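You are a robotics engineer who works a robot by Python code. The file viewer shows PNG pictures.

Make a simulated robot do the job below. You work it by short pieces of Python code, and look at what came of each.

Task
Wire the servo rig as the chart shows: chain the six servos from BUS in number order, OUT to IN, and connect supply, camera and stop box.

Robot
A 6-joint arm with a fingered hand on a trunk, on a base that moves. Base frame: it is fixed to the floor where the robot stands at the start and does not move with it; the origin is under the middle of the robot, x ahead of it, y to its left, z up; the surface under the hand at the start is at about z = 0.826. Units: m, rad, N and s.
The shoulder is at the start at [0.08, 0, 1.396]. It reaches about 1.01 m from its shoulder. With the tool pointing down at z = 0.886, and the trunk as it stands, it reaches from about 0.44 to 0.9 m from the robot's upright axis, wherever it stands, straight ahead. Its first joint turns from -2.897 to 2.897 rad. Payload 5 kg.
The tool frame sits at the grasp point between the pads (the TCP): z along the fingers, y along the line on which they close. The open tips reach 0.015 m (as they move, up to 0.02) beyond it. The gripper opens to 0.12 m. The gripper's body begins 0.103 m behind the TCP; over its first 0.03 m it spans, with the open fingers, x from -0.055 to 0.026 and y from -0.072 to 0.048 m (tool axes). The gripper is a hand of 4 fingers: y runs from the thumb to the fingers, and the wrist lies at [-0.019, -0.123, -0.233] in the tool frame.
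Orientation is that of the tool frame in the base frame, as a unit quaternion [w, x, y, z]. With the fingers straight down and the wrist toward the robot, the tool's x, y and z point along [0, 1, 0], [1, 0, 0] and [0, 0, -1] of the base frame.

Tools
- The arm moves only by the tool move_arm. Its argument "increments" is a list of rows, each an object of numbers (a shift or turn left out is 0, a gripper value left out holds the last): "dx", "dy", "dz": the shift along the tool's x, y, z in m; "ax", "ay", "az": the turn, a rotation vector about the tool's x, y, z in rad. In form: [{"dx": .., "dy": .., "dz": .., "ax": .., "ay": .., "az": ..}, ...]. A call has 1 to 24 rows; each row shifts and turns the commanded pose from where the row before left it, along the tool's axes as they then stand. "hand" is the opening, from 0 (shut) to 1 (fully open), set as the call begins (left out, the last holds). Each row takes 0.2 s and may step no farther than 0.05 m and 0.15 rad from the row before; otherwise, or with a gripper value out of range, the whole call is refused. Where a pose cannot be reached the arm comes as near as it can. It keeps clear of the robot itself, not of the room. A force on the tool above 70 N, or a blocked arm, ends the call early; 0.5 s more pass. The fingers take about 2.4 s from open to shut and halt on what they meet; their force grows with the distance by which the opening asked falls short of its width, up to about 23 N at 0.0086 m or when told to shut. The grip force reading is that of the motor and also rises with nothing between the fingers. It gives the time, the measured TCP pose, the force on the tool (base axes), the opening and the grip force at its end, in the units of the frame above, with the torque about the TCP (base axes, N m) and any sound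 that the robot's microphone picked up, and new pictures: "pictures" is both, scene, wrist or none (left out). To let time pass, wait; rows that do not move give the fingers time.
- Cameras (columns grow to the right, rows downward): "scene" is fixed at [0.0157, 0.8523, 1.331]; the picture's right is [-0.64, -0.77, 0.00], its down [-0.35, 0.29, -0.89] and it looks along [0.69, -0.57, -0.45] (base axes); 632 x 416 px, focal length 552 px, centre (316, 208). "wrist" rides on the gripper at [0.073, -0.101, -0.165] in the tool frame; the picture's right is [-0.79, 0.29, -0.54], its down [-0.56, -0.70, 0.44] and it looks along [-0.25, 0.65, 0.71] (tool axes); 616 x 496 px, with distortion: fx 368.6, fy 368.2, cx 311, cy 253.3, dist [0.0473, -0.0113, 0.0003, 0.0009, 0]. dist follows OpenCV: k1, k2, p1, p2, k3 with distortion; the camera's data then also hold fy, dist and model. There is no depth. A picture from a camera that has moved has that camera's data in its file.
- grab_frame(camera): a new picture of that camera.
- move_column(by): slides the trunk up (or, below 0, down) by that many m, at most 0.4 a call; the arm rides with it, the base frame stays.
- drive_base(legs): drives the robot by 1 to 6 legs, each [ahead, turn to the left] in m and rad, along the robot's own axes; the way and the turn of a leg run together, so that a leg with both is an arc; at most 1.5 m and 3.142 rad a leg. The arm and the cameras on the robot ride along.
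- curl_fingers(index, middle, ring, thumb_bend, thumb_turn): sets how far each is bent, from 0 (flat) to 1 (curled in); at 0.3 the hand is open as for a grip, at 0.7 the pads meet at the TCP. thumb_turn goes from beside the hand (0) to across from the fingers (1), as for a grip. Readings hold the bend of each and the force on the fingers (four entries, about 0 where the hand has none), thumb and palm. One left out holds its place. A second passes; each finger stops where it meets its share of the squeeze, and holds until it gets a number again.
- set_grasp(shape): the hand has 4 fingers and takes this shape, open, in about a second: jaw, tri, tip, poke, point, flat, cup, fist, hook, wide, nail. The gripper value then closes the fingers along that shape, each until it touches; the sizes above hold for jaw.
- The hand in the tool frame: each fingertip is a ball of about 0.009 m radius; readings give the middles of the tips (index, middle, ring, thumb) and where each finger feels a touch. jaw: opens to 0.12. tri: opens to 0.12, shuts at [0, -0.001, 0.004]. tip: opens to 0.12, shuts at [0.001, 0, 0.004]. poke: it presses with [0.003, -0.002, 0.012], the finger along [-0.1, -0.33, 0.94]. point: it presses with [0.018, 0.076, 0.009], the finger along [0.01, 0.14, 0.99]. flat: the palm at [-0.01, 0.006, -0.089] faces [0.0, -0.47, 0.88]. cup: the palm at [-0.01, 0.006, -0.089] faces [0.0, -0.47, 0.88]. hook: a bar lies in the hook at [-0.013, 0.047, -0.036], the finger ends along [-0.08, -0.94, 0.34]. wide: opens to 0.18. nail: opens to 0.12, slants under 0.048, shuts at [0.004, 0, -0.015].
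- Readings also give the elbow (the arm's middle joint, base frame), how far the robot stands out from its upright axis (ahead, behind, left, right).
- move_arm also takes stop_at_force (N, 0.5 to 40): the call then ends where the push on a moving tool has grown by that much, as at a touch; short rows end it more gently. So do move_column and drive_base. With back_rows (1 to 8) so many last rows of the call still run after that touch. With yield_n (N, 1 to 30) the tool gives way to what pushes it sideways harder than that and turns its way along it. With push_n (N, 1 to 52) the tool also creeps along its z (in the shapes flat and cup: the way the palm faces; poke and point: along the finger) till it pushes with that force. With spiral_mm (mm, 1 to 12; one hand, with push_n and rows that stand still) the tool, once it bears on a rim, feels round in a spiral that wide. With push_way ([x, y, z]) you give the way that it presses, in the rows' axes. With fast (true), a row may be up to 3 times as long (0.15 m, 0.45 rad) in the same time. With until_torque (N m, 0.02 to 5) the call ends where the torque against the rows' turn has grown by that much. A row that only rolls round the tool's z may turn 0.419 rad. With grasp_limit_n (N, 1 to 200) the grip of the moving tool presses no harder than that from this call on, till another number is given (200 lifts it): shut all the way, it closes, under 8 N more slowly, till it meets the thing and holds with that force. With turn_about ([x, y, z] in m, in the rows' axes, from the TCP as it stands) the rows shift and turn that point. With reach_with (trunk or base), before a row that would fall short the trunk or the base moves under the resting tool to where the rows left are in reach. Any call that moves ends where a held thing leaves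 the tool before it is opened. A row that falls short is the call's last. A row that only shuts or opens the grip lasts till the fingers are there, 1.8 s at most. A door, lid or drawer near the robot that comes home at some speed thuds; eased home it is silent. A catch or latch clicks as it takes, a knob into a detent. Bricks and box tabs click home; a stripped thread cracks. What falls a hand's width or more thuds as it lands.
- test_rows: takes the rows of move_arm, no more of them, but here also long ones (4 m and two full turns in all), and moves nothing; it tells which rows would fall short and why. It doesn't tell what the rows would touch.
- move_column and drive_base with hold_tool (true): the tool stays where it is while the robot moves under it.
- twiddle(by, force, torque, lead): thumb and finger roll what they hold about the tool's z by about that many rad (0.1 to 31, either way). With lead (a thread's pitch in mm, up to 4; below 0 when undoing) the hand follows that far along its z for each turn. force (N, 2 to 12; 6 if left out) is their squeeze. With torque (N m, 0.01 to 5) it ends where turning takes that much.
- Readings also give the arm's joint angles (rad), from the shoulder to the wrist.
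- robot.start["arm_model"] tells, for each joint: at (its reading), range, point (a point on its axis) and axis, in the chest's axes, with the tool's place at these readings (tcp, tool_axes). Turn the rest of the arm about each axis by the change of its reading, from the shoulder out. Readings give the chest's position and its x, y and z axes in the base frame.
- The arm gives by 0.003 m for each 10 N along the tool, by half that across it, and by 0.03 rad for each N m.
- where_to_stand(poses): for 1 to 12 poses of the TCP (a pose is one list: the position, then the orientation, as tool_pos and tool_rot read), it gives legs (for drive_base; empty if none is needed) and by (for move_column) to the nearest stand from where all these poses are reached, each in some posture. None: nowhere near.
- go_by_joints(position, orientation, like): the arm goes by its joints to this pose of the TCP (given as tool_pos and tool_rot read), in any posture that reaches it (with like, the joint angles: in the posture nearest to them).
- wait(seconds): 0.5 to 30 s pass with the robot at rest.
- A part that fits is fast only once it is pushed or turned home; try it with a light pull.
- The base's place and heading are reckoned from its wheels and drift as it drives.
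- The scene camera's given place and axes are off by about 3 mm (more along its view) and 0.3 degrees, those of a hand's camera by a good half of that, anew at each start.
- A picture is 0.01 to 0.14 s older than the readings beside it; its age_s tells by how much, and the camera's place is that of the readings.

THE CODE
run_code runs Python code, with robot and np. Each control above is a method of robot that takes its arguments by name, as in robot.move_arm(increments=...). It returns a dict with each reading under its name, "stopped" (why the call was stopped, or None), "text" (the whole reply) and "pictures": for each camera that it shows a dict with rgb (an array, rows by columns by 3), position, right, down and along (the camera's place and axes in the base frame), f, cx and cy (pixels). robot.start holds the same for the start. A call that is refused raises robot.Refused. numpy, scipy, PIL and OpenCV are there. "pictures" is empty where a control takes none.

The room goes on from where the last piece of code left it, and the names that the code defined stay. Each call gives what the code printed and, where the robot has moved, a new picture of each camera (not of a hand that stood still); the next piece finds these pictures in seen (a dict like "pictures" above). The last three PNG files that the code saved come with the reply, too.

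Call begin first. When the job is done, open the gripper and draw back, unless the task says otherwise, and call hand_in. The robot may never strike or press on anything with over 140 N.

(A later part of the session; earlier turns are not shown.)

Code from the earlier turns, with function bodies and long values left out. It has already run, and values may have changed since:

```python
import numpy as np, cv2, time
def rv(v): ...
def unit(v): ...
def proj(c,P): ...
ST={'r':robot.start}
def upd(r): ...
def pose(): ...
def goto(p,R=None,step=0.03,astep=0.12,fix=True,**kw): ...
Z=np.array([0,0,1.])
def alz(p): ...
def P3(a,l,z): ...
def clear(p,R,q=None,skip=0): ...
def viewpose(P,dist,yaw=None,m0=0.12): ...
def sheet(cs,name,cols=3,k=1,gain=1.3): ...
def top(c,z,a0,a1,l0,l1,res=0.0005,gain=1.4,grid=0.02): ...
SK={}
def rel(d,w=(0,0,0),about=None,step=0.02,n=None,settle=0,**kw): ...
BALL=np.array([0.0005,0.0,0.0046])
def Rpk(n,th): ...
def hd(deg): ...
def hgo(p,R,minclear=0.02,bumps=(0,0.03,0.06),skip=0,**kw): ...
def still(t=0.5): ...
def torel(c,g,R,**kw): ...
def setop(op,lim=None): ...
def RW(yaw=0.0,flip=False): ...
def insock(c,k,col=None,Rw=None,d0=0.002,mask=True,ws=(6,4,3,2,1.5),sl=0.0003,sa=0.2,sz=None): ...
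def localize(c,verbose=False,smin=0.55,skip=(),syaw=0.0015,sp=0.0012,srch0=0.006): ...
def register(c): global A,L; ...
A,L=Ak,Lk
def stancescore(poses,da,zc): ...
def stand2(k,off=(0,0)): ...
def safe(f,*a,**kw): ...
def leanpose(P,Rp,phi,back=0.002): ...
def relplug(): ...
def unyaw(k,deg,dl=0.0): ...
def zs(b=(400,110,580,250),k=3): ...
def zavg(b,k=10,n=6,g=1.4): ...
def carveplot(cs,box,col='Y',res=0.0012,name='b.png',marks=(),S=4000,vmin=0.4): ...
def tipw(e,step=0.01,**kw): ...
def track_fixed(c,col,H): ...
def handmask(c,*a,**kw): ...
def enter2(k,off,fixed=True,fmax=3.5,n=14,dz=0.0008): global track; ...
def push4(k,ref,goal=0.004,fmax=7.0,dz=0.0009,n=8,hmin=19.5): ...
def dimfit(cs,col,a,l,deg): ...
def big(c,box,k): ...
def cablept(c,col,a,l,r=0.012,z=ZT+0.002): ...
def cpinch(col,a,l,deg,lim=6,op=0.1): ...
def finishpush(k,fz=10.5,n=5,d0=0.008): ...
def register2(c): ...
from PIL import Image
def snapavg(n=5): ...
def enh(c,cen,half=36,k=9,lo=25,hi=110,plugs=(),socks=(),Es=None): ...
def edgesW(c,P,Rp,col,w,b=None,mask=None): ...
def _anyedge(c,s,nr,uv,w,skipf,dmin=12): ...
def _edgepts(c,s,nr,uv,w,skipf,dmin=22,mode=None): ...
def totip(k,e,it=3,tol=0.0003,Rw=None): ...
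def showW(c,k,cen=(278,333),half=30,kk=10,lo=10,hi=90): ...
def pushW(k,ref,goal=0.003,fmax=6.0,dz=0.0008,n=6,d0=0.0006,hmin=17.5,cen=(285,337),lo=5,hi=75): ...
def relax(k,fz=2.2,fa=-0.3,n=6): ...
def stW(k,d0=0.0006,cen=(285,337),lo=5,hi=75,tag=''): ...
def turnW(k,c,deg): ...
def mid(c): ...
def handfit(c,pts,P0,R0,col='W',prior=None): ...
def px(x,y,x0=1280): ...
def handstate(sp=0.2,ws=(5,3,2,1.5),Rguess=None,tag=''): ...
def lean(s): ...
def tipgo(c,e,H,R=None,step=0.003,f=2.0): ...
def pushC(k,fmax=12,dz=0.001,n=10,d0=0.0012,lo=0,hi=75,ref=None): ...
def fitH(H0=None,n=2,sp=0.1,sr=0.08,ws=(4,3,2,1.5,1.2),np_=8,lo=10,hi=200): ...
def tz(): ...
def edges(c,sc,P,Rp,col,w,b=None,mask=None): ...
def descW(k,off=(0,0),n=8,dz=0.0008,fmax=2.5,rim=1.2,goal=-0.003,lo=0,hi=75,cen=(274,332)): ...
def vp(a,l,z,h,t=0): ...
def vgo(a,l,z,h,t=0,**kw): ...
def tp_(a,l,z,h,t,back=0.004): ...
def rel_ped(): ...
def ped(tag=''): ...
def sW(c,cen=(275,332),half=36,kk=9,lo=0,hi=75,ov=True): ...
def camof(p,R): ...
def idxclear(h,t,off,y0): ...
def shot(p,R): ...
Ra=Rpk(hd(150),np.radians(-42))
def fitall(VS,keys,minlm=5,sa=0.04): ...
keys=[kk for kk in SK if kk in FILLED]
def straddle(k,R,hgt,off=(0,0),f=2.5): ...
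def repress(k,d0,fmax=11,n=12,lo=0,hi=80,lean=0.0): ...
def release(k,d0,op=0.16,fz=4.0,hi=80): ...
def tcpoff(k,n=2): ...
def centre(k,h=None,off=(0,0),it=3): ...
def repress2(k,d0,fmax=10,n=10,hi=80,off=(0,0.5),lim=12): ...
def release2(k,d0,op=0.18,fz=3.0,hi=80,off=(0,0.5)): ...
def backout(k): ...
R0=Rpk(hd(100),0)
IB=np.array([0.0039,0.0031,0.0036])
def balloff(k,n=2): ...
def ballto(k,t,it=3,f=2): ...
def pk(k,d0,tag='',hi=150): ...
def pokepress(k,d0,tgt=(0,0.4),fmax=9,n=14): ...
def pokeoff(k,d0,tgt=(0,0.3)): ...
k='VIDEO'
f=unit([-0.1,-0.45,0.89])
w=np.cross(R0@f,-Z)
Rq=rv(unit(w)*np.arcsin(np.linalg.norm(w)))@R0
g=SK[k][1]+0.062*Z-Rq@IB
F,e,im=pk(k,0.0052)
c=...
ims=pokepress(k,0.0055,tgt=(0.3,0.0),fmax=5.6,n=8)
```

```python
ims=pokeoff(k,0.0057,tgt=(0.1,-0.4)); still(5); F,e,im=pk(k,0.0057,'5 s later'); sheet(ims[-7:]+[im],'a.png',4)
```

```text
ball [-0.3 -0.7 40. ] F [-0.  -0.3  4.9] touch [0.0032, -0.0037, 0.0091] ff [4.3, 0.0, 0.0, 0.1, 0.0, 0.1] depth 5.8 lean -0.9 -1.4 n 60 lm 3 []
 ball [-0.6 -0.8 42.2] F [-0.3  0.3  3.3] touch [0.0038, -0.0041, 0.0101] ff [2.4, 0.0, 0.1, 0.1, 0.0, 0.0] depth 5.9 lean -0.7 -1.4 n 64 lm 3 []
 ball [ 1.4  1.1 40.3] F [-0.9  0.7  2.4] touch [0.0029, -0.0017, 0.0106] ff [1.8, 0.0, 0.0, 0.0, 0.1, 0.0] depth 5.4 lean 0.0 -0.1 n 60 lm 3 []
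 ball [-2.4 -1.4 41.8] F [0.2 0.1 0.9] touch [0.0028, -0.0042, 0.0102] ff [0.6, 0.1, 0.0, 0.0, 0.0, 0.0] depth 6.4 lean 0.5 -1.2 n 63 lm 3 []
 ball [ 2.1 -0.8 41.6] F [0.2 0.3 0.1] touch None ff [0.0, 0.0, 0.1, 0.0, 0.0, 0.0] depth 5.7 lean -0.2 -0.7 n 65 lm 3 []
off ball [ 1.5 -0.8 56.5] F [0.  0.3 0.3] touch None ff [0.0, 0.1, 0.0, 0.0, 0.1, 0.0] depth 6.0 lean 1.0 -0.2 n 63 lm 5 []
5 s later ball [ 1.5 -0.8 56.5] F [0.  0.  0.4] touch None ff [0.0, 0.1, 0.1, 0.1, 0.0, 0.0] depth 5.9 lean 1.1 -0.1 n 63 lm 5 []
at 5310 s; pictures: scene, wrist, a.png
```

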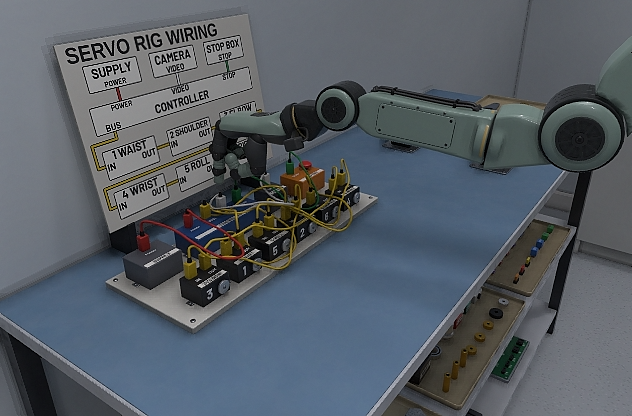

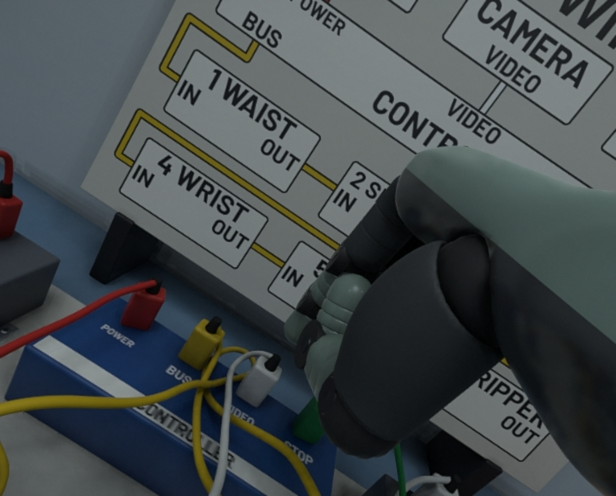

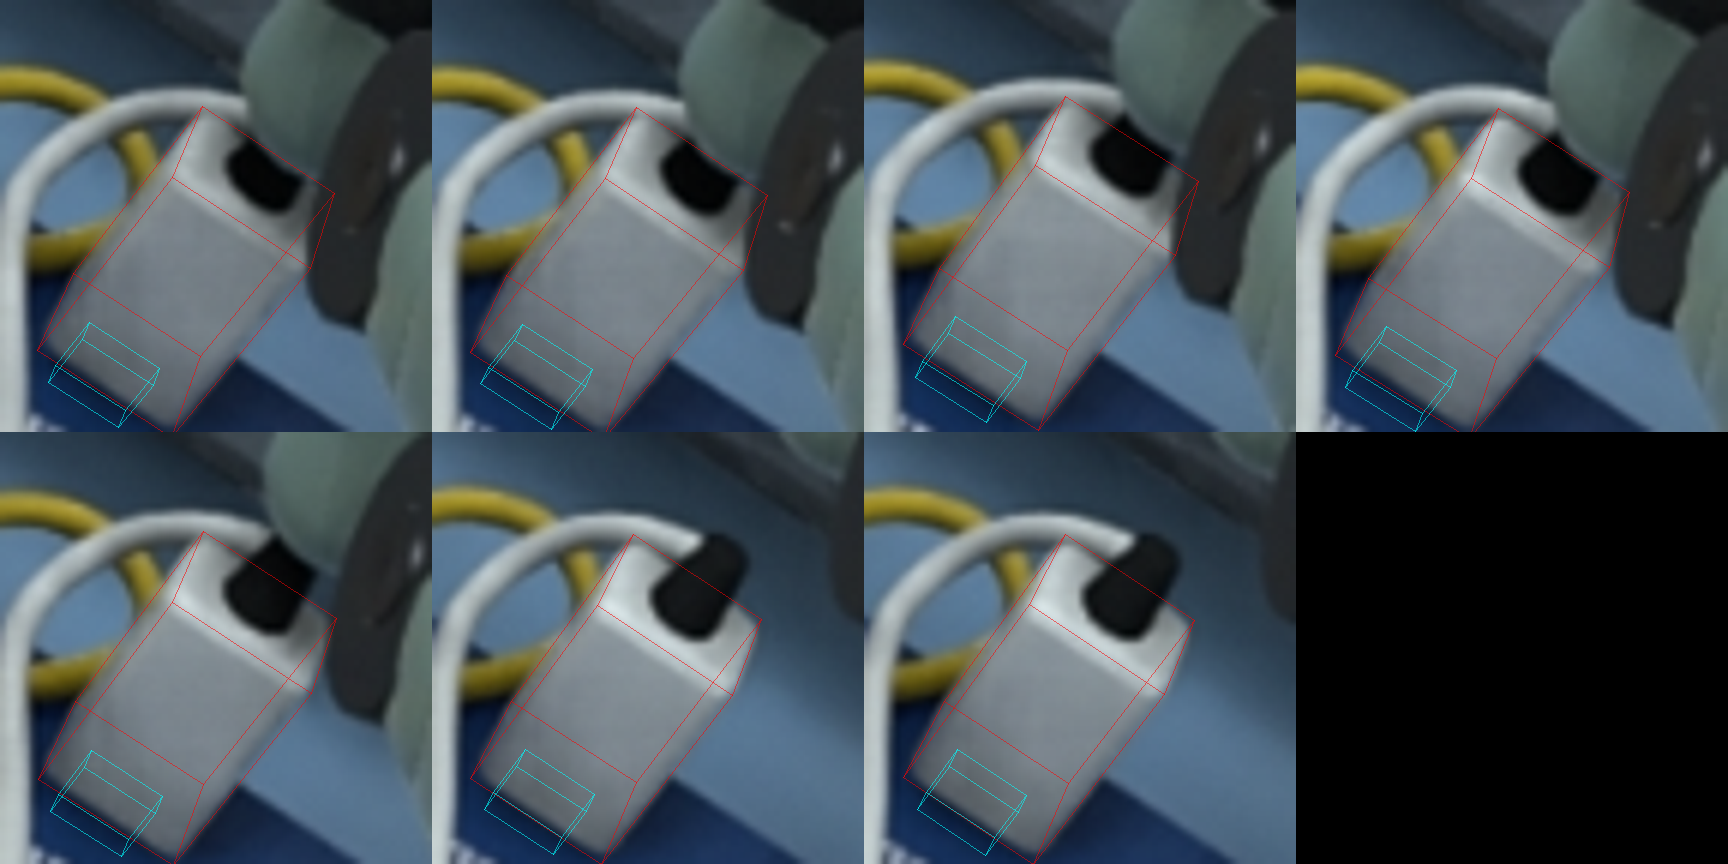

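```python
r=rel(0.05*Z,step=0.01,stop_at_force=3); print(r['stopped'])
hgo(P3(0.76,0.05,1.04),Rpk(hd(95),0)); upd(robot.set_grasp(shape='tip')); setop(0.15,12); still()
k='4IN'; ST['col']='Y'; print(alz(SK[k][1]),alz(SK['4OUT'][1]))
Rv=Rpk(hd(90),0); g=SK[k][1]+0.021*Z-Rv@BALL
print([round(float(stancescore([(g,Rv),(g+0.08*Z,Rv)],0,zc)),2) for zc in (1.36,1.40,1.44,1.48)])
hgo(g+0.075*Z-0.04*L,Rv); still(); c,li=localize(snapavg(6)); P,Rp,info=insock(c,k,d0=0.0087,sa=0.05,sz=0.04,ws=(3,2,1.5)); print(info['txt'],li['n'])
sheet([enh(c,proj(c,SK[k][1]+0.02*Z),half=70,k=5,lo=0,hi=170,plugs=[(P,Rp,'Y')]),zs((290,130,400,230),7)],'a.png',2)
```

```text
None
[ 0.7785 -0.0109  0.8662] [ 0.7785 -0.0409  0.8662]
[0.42, 0.52, 0.62, 0.72]
depth 8.7 off [-0.   0.5] top leans (A,L) 0.1 3.1 yaw 0.9 sd [0.5 0.9 0.9] n=42 med 0.09 13
at 5320 s; pictures: scene, wrist, a.png
```

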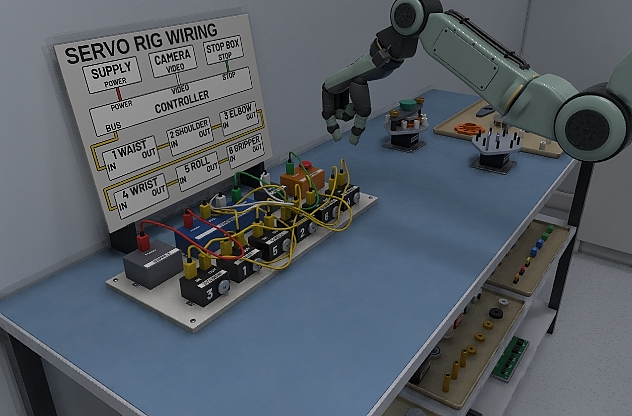

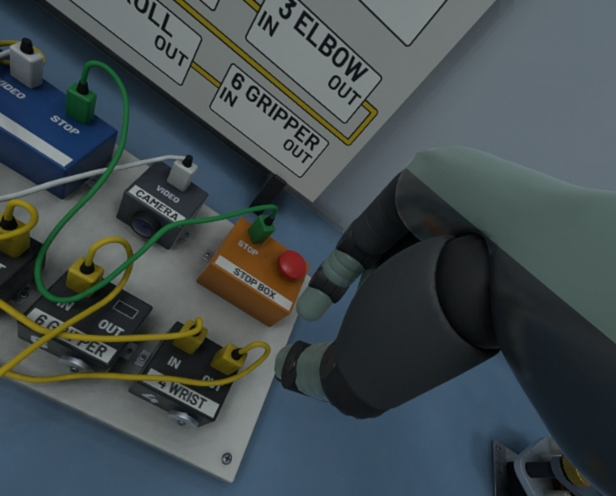

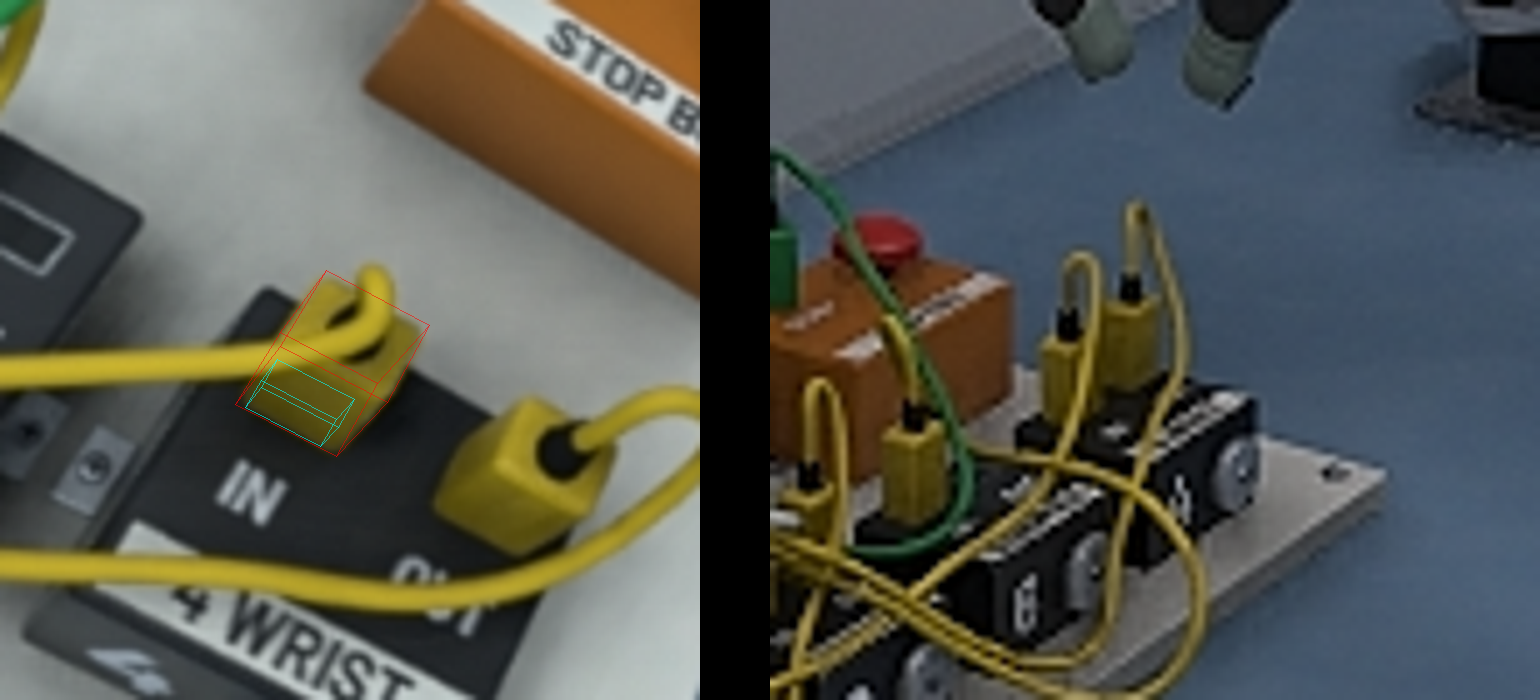

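```python
ST['heard']=[]; ims=[]
goto(g+0.065*Z-0.007*L,Rv,step=0.008,stop_at_force=3); register(snapavg(2))
for h in (0.04,0.022,0.010,0.002):
    c,li=localize(snapavg(2),skip=(k,)); r=torel(c,g+h*Z-0.007*L,Rv,step=0.004,settle=1,stop_at_force=2.5); F=still(); print(h,r['stopped'],ST['r'].get('touch'),ST['r']['finger forces'],alz(F).round(1))
    ims.append(zs((300,140,390,220),5))
    if r['stopped']: break
sheet(ims,'a.png',4)
```

```text
loc [-0.4 -2.6 -0.2] rot [-0.3  0.2 -0.9] sd [0.13 0.11 0.21] n 14 med err 0.10 max 0.22
0.04 None None [0.1, 0.0, 0.1, 0.0, 0.0, 0.0] [-0.1 -0.3 -0.4]
0.022 None None [0.1, 0.0, 0.0, 0.0, 0.0, 0.0] [-0.2 -0.3 -0.2]
0.01 None None [0.1, 0.0, 0.1, 0.0, 0.0, 0.0] [ 0.  -0.3  0.3]
0.002 None None [0.1, 0.0, 0.0, 0.1, 0.0, 0.1] [-0.1  0.3  0. ]
at 5330 s; pictures: scene, wrist, a.png
```

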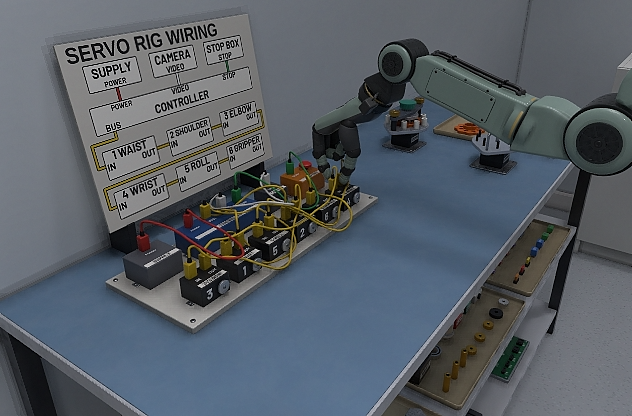

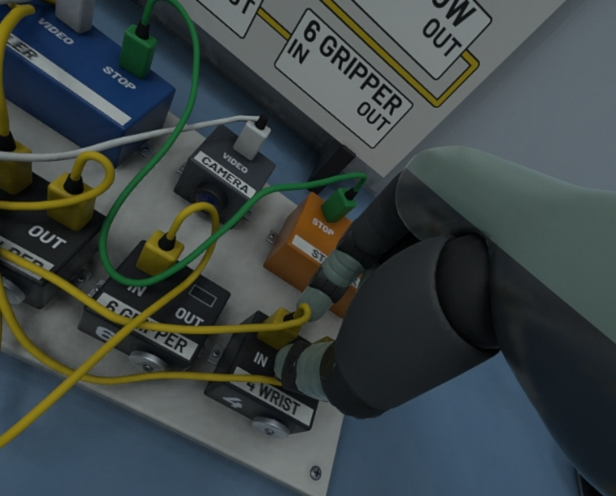

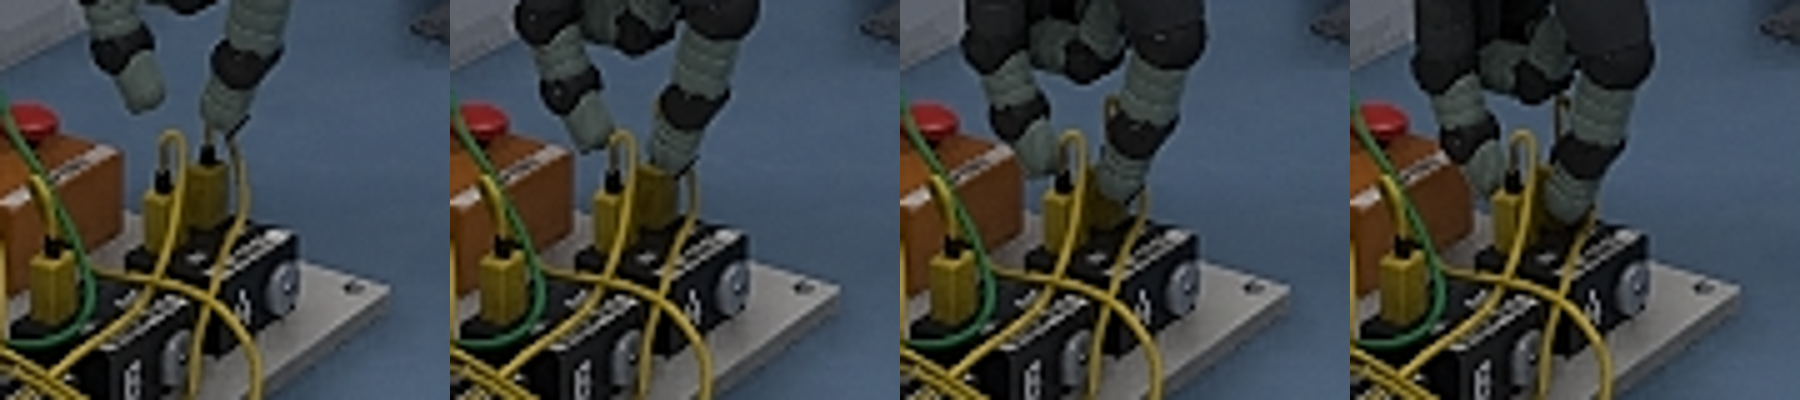

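```python
centre(k,h=20,off=(0,0.5))
ims=repress2(k,0.0087,off=(0,-0.3),hi=170,fmax=9.5); sheet(ims,'a.png',4)
```

```text
tcp [ 0.4  0.  20.1] None [0.0, 0.0, 0.0, 0.0, 0.0, 0.0]
grip pinch [-0.1  0.4 20.5] F [-0.7 -0.5 -0. ] ff 9.7 10.1 depth 9.3 lean 2 3 yaw 1 n 16 lm 18
   tcp [ 0.1  0.5 19.9] F [-0.7 -0.1 -0.1] []
   tcp [ 0.1  0.4 19.8] F [-0.6  0.1  2. ] []
   tcp [ 0.2 -0.1 19.7] F [-0.7 -0.   4.1] []
   tcp [ 0.1 -0.1 19.5] F [-0.9  0.1  5.7] []
   tcp [ 0.2 -0.1 19.3] F [0.2 0.2 6.4] []
   tcp [ 0.  -0.4 19. ] F [-1.1  0.   8.1] []
   tcp [ 0.4 -0.5 18.8] F [-1.1 -1.  10.2] []
pressed pinch [ 1.2 -0.5 18.9] F [-1.  -0.5 10.3] ff 11.2 12.7 depth 9.1 lean 1 2 yaw -0 n 19 lm 16
at 5348 s; pictures: scene, wrist, a.png
```

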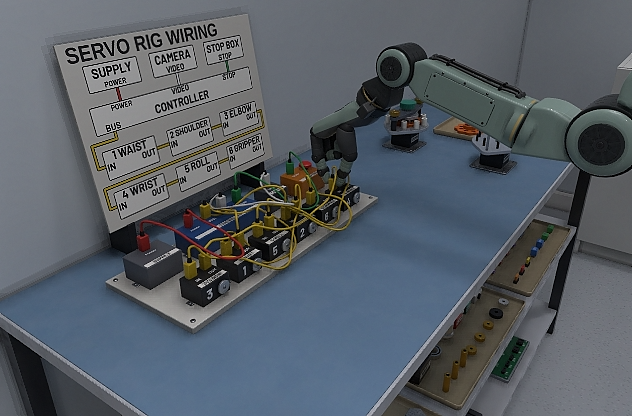

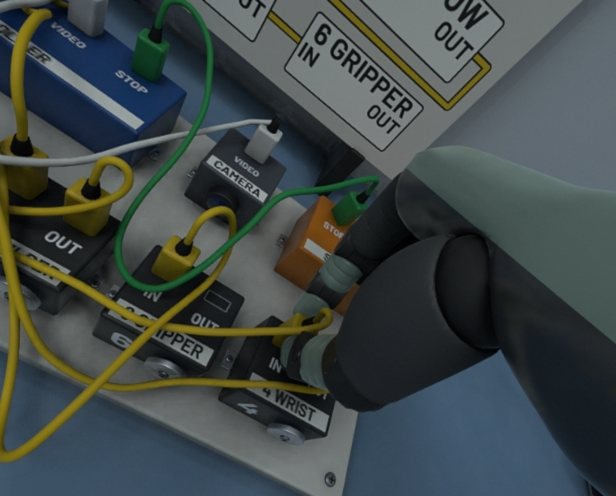

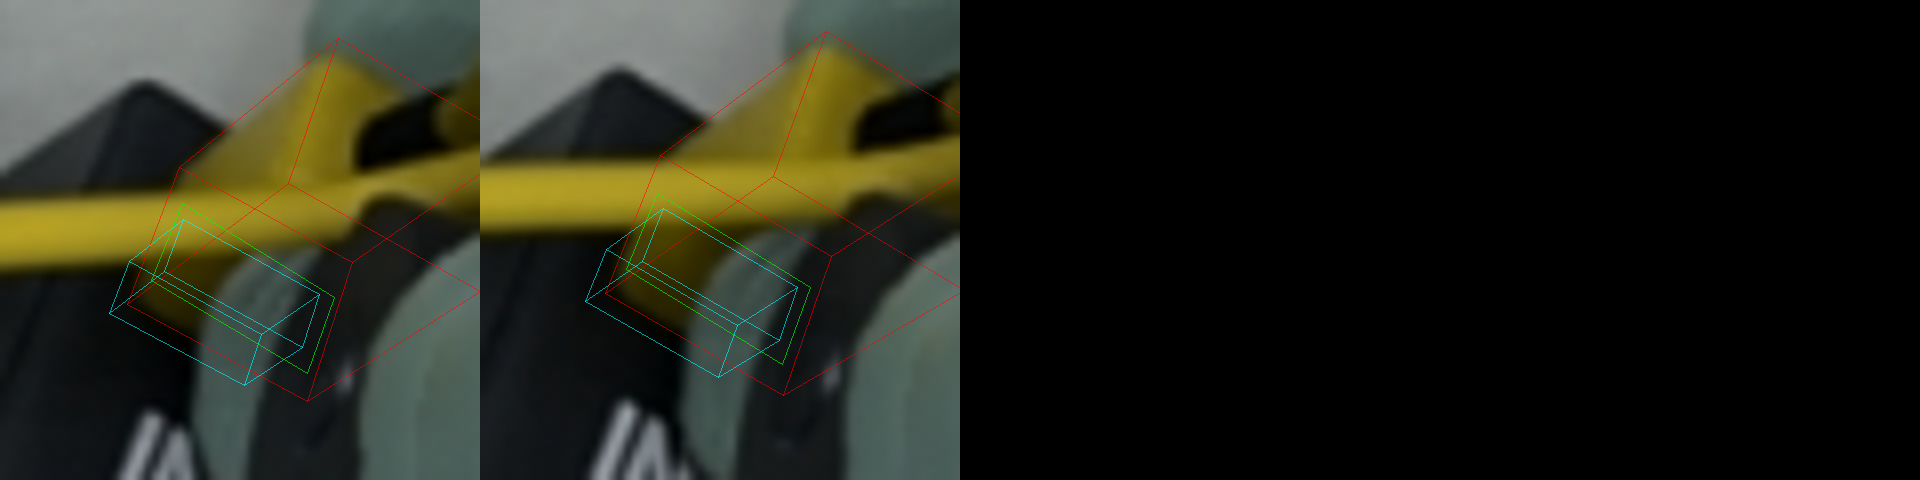

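```python
rel(-0.0005*L,n=1,settle=2); print(alz(still()).round(1))
ims=release2(k,0.0091,op=0.15,off=(0,-0.8),hi=170)
r=rel(-0.006*L+0.002*Z,step=0.002,stop_at_force=2.5); print(r['stopped'],ST['r'].get('touch'))
for h in (0.015,0.025,0.035):
    r=rel(h*Z,step=0.005,stop_at_force=2.5); F=still(); print(r['stopped'],ST['r'].get('touch'),alz(F).round(1),ST['heard']); ims.append(zs((300,130,390,220),5))
    if r['stopped']: break
sheet(ims[2:],'a.png',4)
```

```text
[-1.3 -0.8  9.5]
eased tcp [-0.2 -1.1 18.5] [ 0.5 -1.1  3.4]
4N pinch [ 0.9 -0.8 18.8] F [-0.8 -1.3  3.7] ff 3.3 4.1 depth 9.4 lean 1 1 yaw -0 n 16 lm 17
open [-0.2 -0.7 18.7] None [0.0, 0.1, 0.0, 0.0, 0.0, 0.0] []
depth 9.3 off [0.1 0.1] top leans (A,L) 0.1 1.2 yaw 0.5 sd [0.8 1.4 1.5] n=29 med 0.04
None None
None None [-0.1 -0.2 -0.1] []
None None [-0.1 -0.  -0.2] []
None None [ 0.3  0.2 -0.2] []
at 5367 s; pictures: scene, wrist, a.png
```

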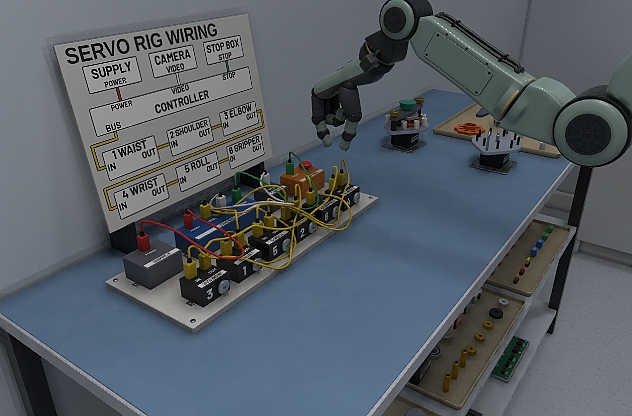

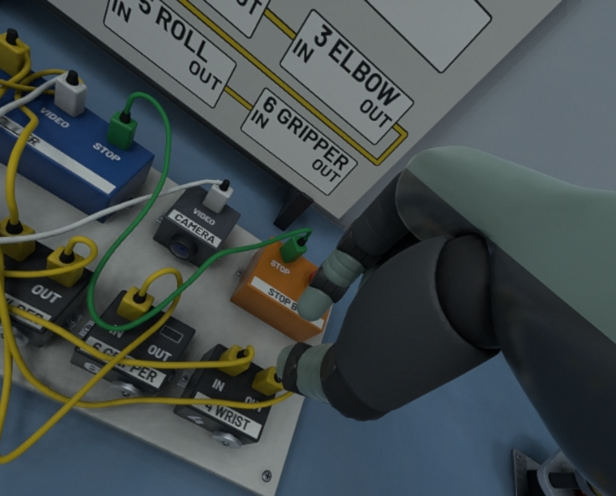

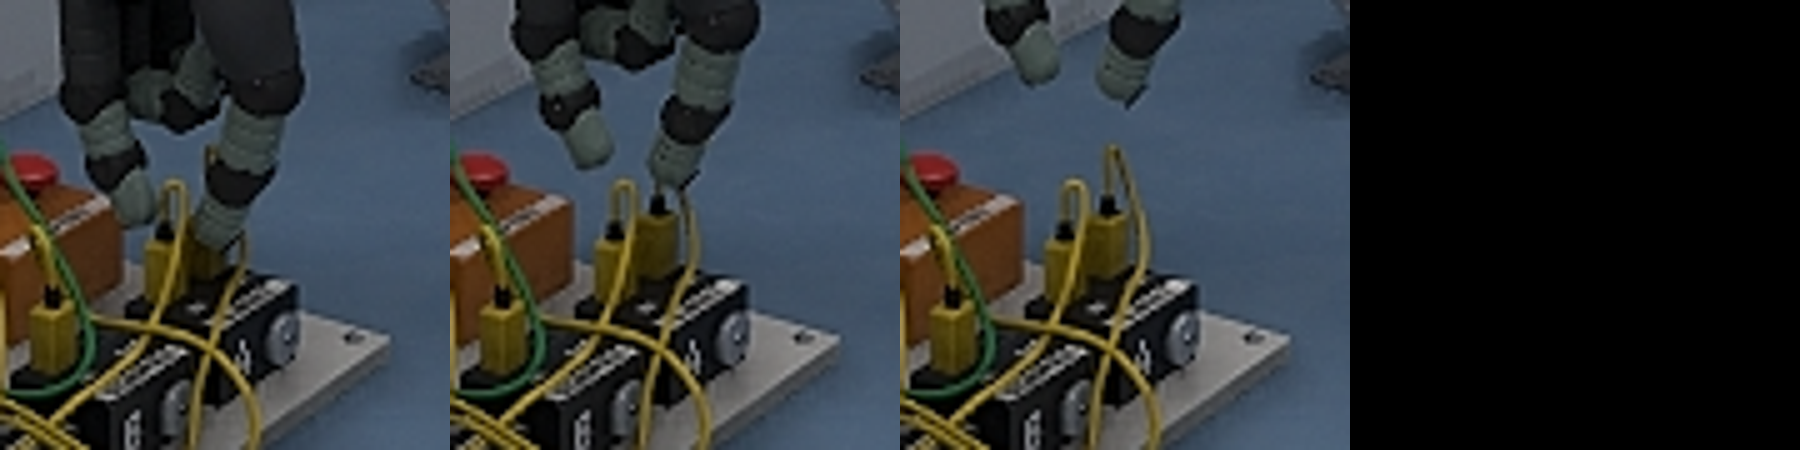

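```python
rel(0.03*Z,step=0.01); VS=[]
for l in (-0.04,0.04,0.12,0.20,0.28,0.36): shot(P3(0.79,l,1.0),Ra)
for l in (0.30,0.22,0.12,0.03): shot(P3(0.87,l,0.99),Ra)
OUT=fitall(VS,keys)
```

```text
[ 0.79 -0.04  1.  ] lm 16
[0.79 0.04 1.  ] lm 19
[0.79 0.12 1.  ] lm 23
[0.79 0.2  1.  ] lm 23
[0.79 0.28 1.  ] lm 17
[0.79 0.36 1.  ] lm 10
[0.87 0.3  0.99] lm 5
[0.87 0.22 0.99] lm 6
[0.87 0.12 0.99] lm 6
[0.87 0.03 0.99] lm 8
3IN    median depth 9.2 lean 0.4 -0.4 yaw -1 | 3:9.5(52,0.13) 4:9.2(55,0.15) 5:9.0(49,0.03)
3OUT   median depth 9.4 lean -0.1 0.3 yaw 0 | 3:9.9(41,0.09) 4:9.2(51,0.14) 5:9.1(54,0.08) 7:9.7(75,0.07)
1IN    median depth 9.0 lean 0.4 -1.5 yaw -1 | 2:9.2(48,0.15) 3:8.9(47,0.13) 4:8.8(58,0.20) 5:9.0(65,0.15) 7:9.3(65,0.06)
1OUT   median depth 9.2 lean 0.2 -0.2 yaw 2 | 2:9.3(51,0.11) 3:9.2(52,0.09) 4:9.0(54,0.12)
5IN    median depth 9.0 lean -0.1 0.2 yaw 1 | 1:9.0(56,0.25) 2:9.2(49,0.26) 3:9.0(53,0.11) 4:9.0(66,0.12) 8:9.7(89,0.12)
5OUT   median depth 9.2 lean 0.3 -0.2 yaw -2 | 1:9.3(46,0.08) 2:9.2(58,0.15) 3:8.8(72,0.13)
2IN    median depth 9.4 lean -0.8 1.7 yaw -0 | 0:11.1(33,0.24) 1:9.4(25,0.16) 2:9.0(47,0.11) 3:9.1(51,0.06) 9:9.4(54,0.08)
2OUT   median depth 9.2 lean 0.0 0.7 yaw 0 | 0:9.2(49,0.13) 1:9.2(54,0.10) 2:8.7(59,0.09) 3:9.2(69,0.11) 9:9.8(78,0.12)
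6IN    median depth 9.2 lean -0.4 0.5 yaw -0 | 0:9.1(33,0.17) 1:9.2(49,0.11) 2:9.2(58,0.10)
4IN    median depth 9.0 lean 0.7 1.0 yaw 2 | 0:8.9(63,0.08) 1:9.1(60,0.04)
4OUT   median depth 9.0 lean 1.5 -0.1 yaw -1 | 0:8.7(39,0.09) 1:9.4(58,0.09)
SUP    median depth 9.1 lean -0.1 0.1 yaw -5 | 1:9.0(38,0.03) 2:9.1(41,0.04) 3:9.0(41,0.04) 4:9.0(42,0.02) 5:9.1(42,0.05) 6:9.2(57,0.05) 7:9.3(53,0.07)
POWER  median depth 9.0 lean 0.8 0.6 yaw 7 | 0:9.2(30,0.05) 1:8.6(36,0.16) 2:8.8(37,0.17) 3:9.4(37,0.16) 4:7.7(27,0.17) 5:10.6(42,0.12) 6:7.5(52,0.16) 7:9.5(51,0.22) 8:8.8(49,0.15) 9:9.1(51,0.12)
BUS    median depth 9.0 lean 0.2 0.4 yaw -0 | 0:8.9(36,0.15) 1:9.1(33,0.16) 2:10.8(33,0.27) 3:8.8(29,0.06) 4:9.0(35,0.06) 6:9.1(58,0.05) 7:9.1(44,0.07) 8:8.9(45,0.14) 9:8.9(37,0.12)
VIDEO  median depth 5.8 lean 0.5 -0.2 yaw -0 | 0:5.7(33,0.09) 1:5.6(36,0.19) 2:3.9(34,0.16) 3:5.6(39,0.23) 4:5.9(44,0.09) 7:5.9(55,0.13) 8:5.9(51,0.14) 9:6.0(46,0.12)
STOP   median depth 13.3 lean -0.1 -0.2 yaw 1 | 0:13.3(42,0.06) 1:13.3(42,0.04) 2:13.3(46,0.07) 3:13.6(47,0.15) 7:13.6(70,0.09) 8:13.0(60,0.12) 9:13.4(55,0.06)
CAM    median depth 5.6 lean 0.6 0.5 yaw 0 | 0:5.9(37,0.16) 1:5.5(38,0.10) 2:5.2(43,0.18) 8:5.6(55,0.16) 9:5.7(50,0.16)
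SBOX   median depth 13.2 lean -0.6 0.7 yaw -1 | 0:13.2(45,0.07) 1:13.2(48,0.09) 9:13.4(65,0.12)
at 5388 s; pictures: scene, wrist
```

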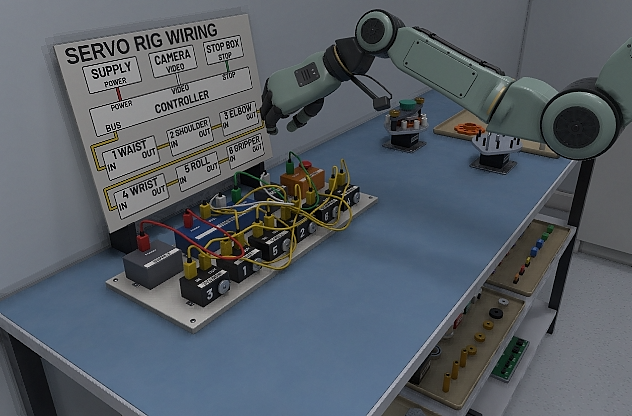

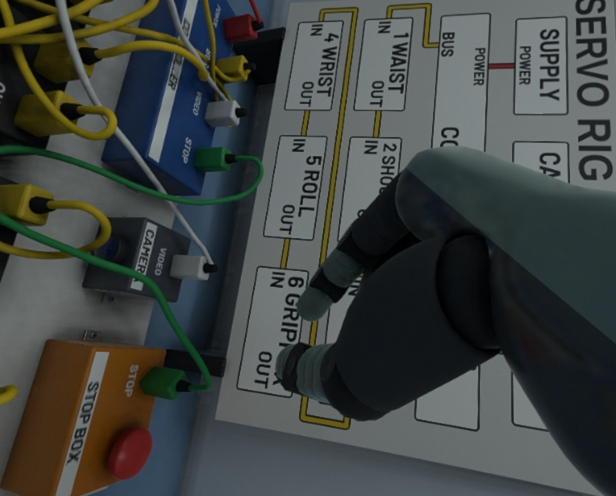

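```python
hgo(P3(0.76,0.08,1.02),Rpk(hd(125),np.radians(-25)))
TV=[]
for a,l in ((0.79,0.22),(0.79,0.08)):
    p,R=viewpose(P3(a-0.03,l-0.03,0.88),0.30); print(alz(p),clear(p,R)[0])
    hgo(p,R); still(); c=snapavg(6); c,li=localize(c); c['rgb']=np.clip(c['rgb'],0,255); TV.append(c)
top(TV[0],0.89,0.69,0.93,0.08,0.42,res=0.00022,grid=0).save('a.png')
top(TV[1],0.89,0.66,0.93,-0.09,0.27,res=0.00022,grid=0).save('b.png')
```

```text
[0.7171 0.1945 0.9781] 0.08436156212146104
[0.7029 0.0545 0.9706] 0.08043157826487372
at 5396 s; pictures: scene, wrist, a.png, b.png
```

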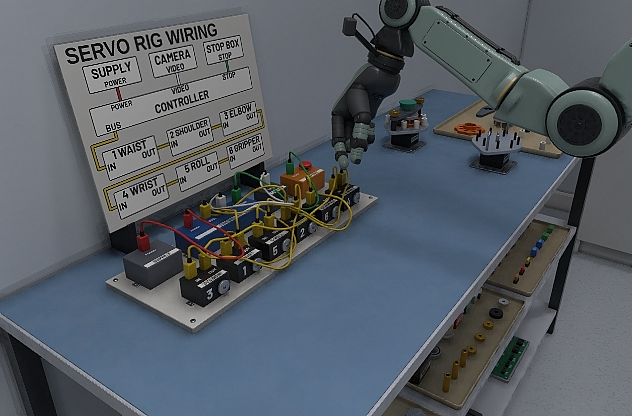

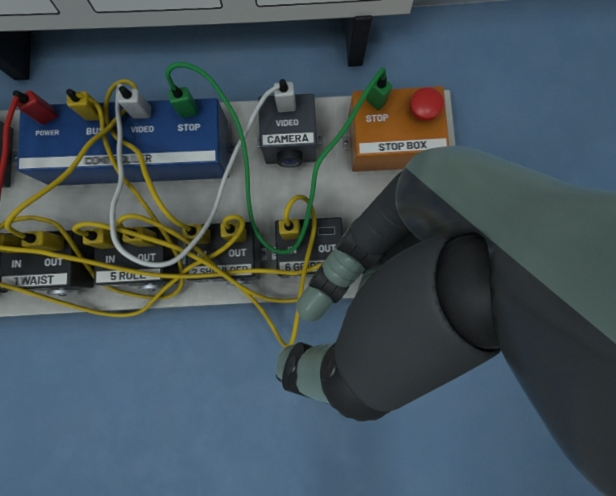

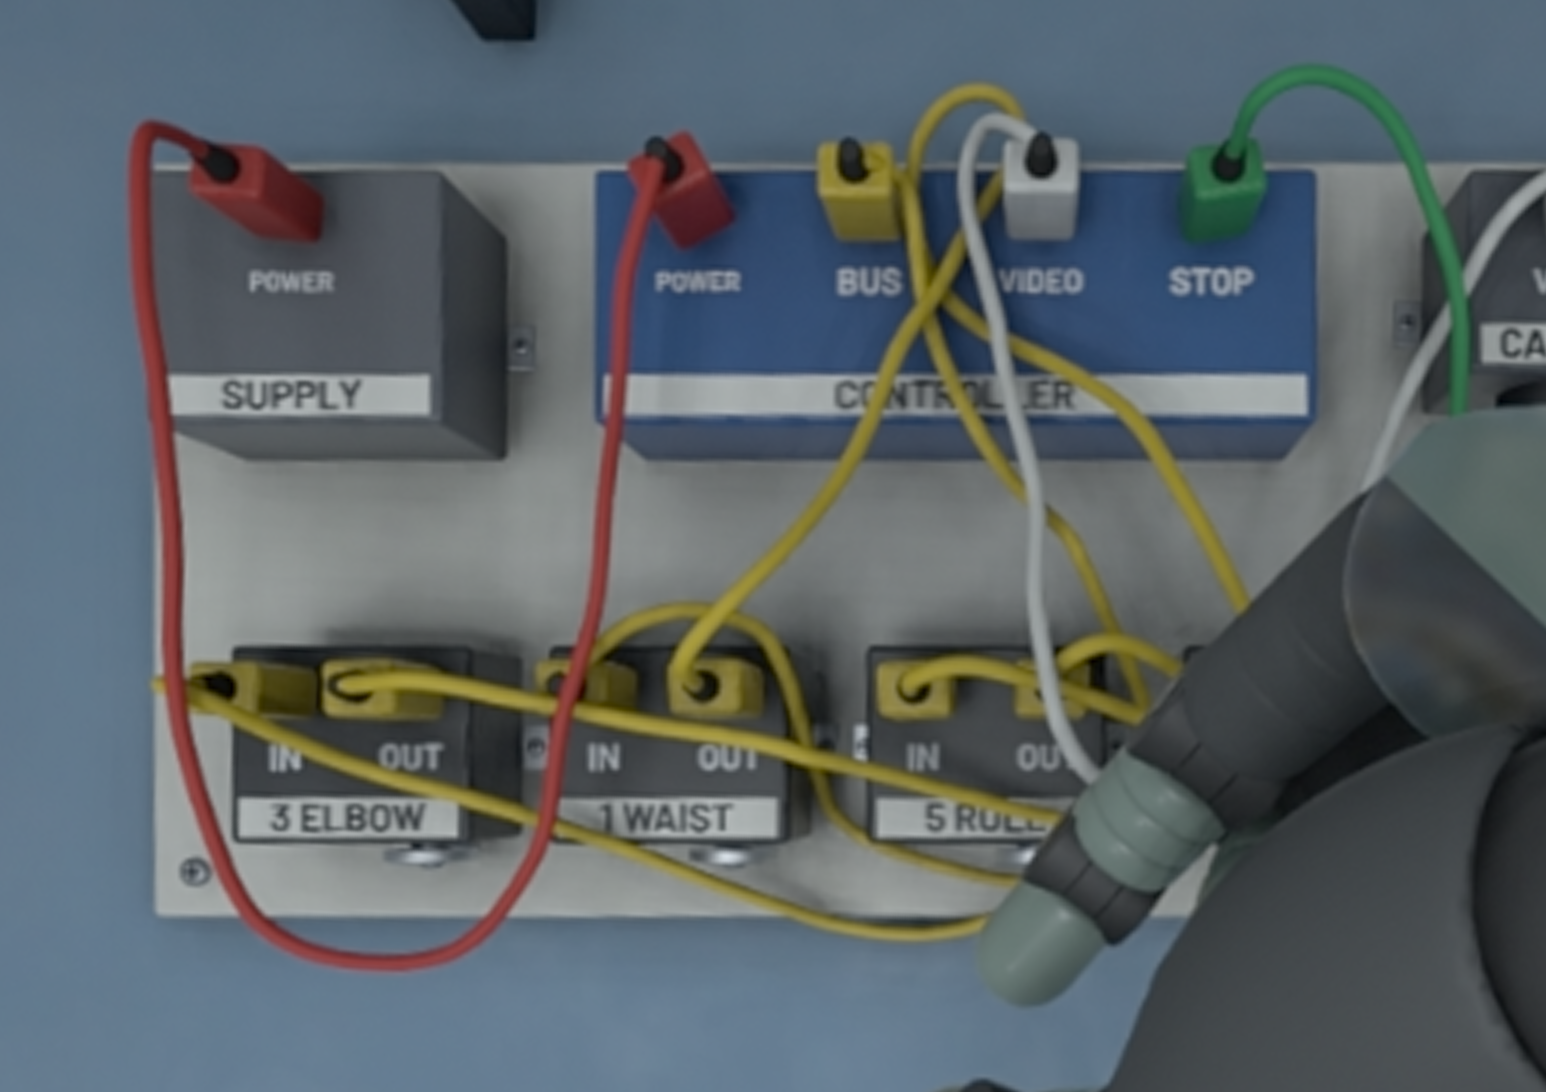

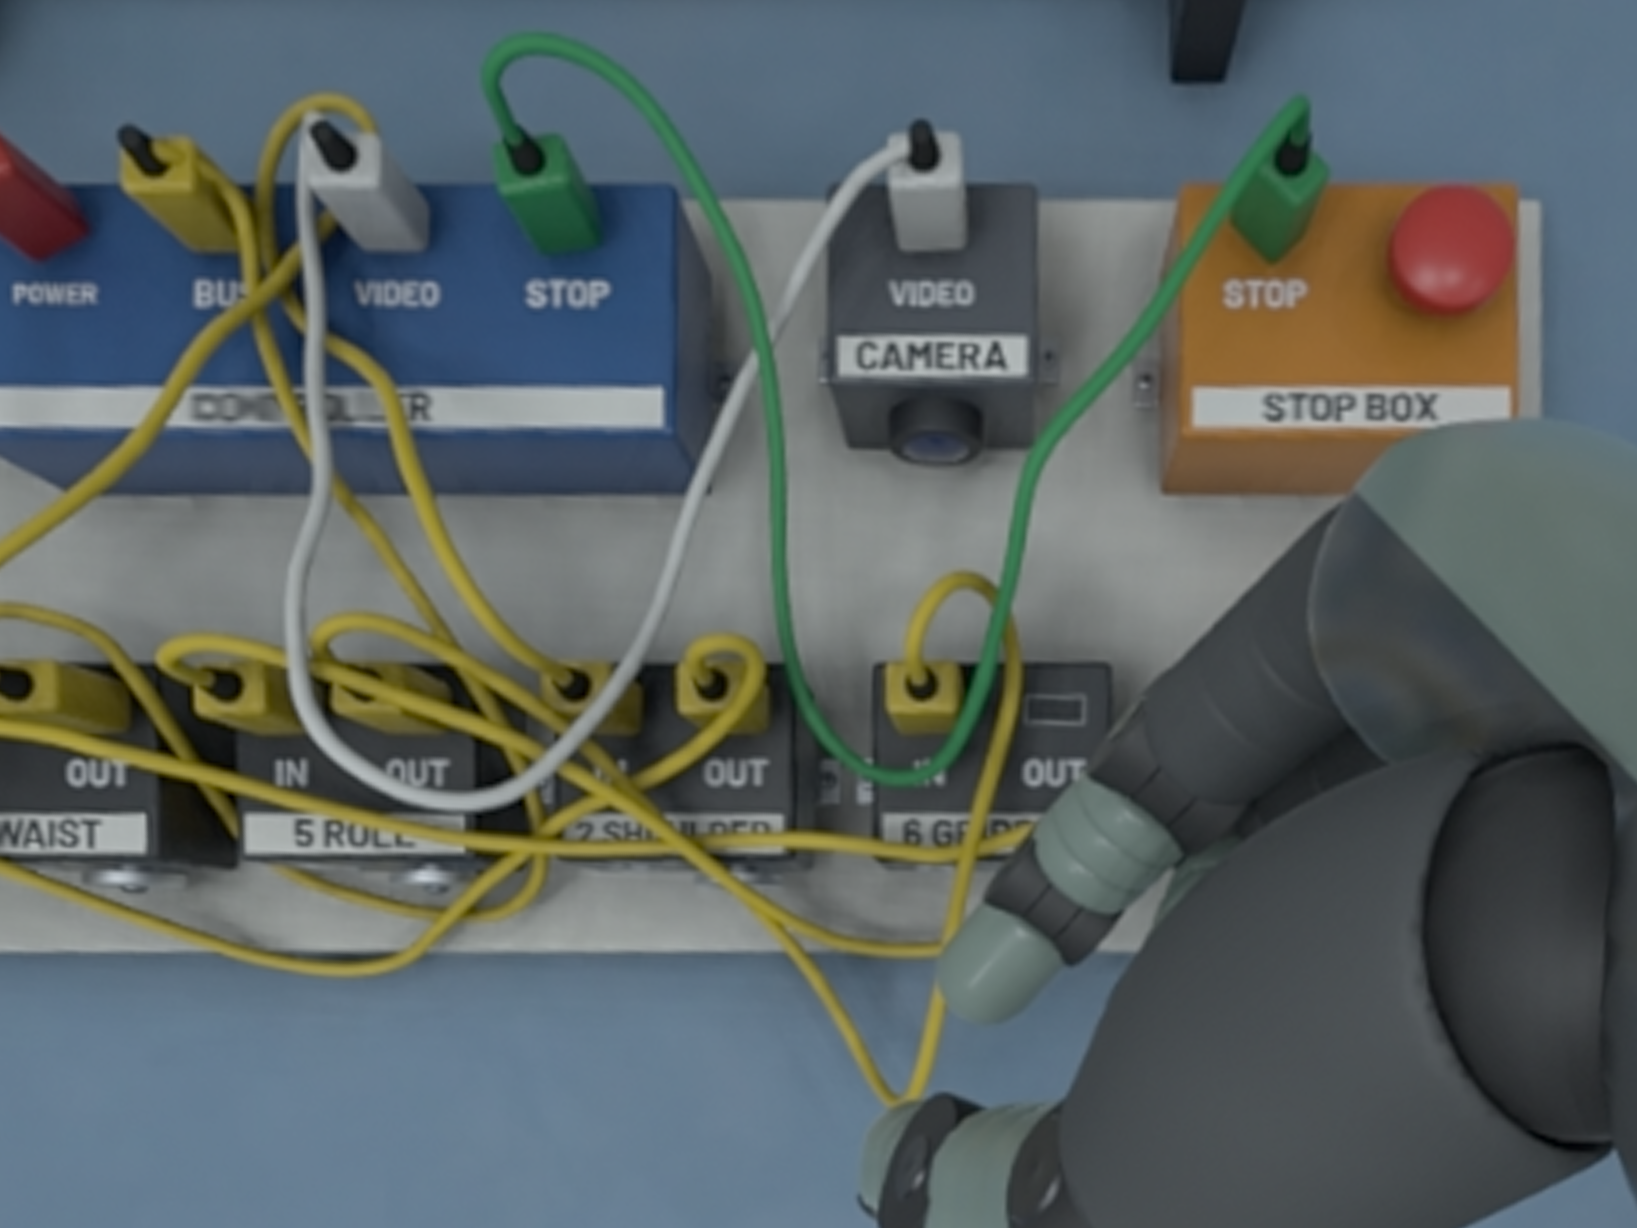

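```python
R=Rpk(hd(125),np.radians(-45)); hgo(P3(0.70,0.08,1.0),R); hgo(P3(0.70,0.06,0.97),R,minclear=0.04); still(); c1=snapavg(6)
R=Rpk(hd(165),np.radians(-40)); hgo(P3(0.71,0.09,0.975),R,minclear=0.04); still(); c2=snapavg(6)
def bigv(c,box,kk=3):
    a=Image.fromarray((255*(np.clip(c['rgb'],0,255)/255.)**0.75).astype(np.uint8)).crop(box); return a.resize((a.width*kk,a.height*kk),Image.BICUBIC).rotate(90,expand=True)
bigv(c1,(60,0,380,496),4).save('a.png'); bigv(c2,(60,0,380,496),4).save('b.png')
```

```text
at 5404 s; pictures: scene, wrist, a.png, b.png
```

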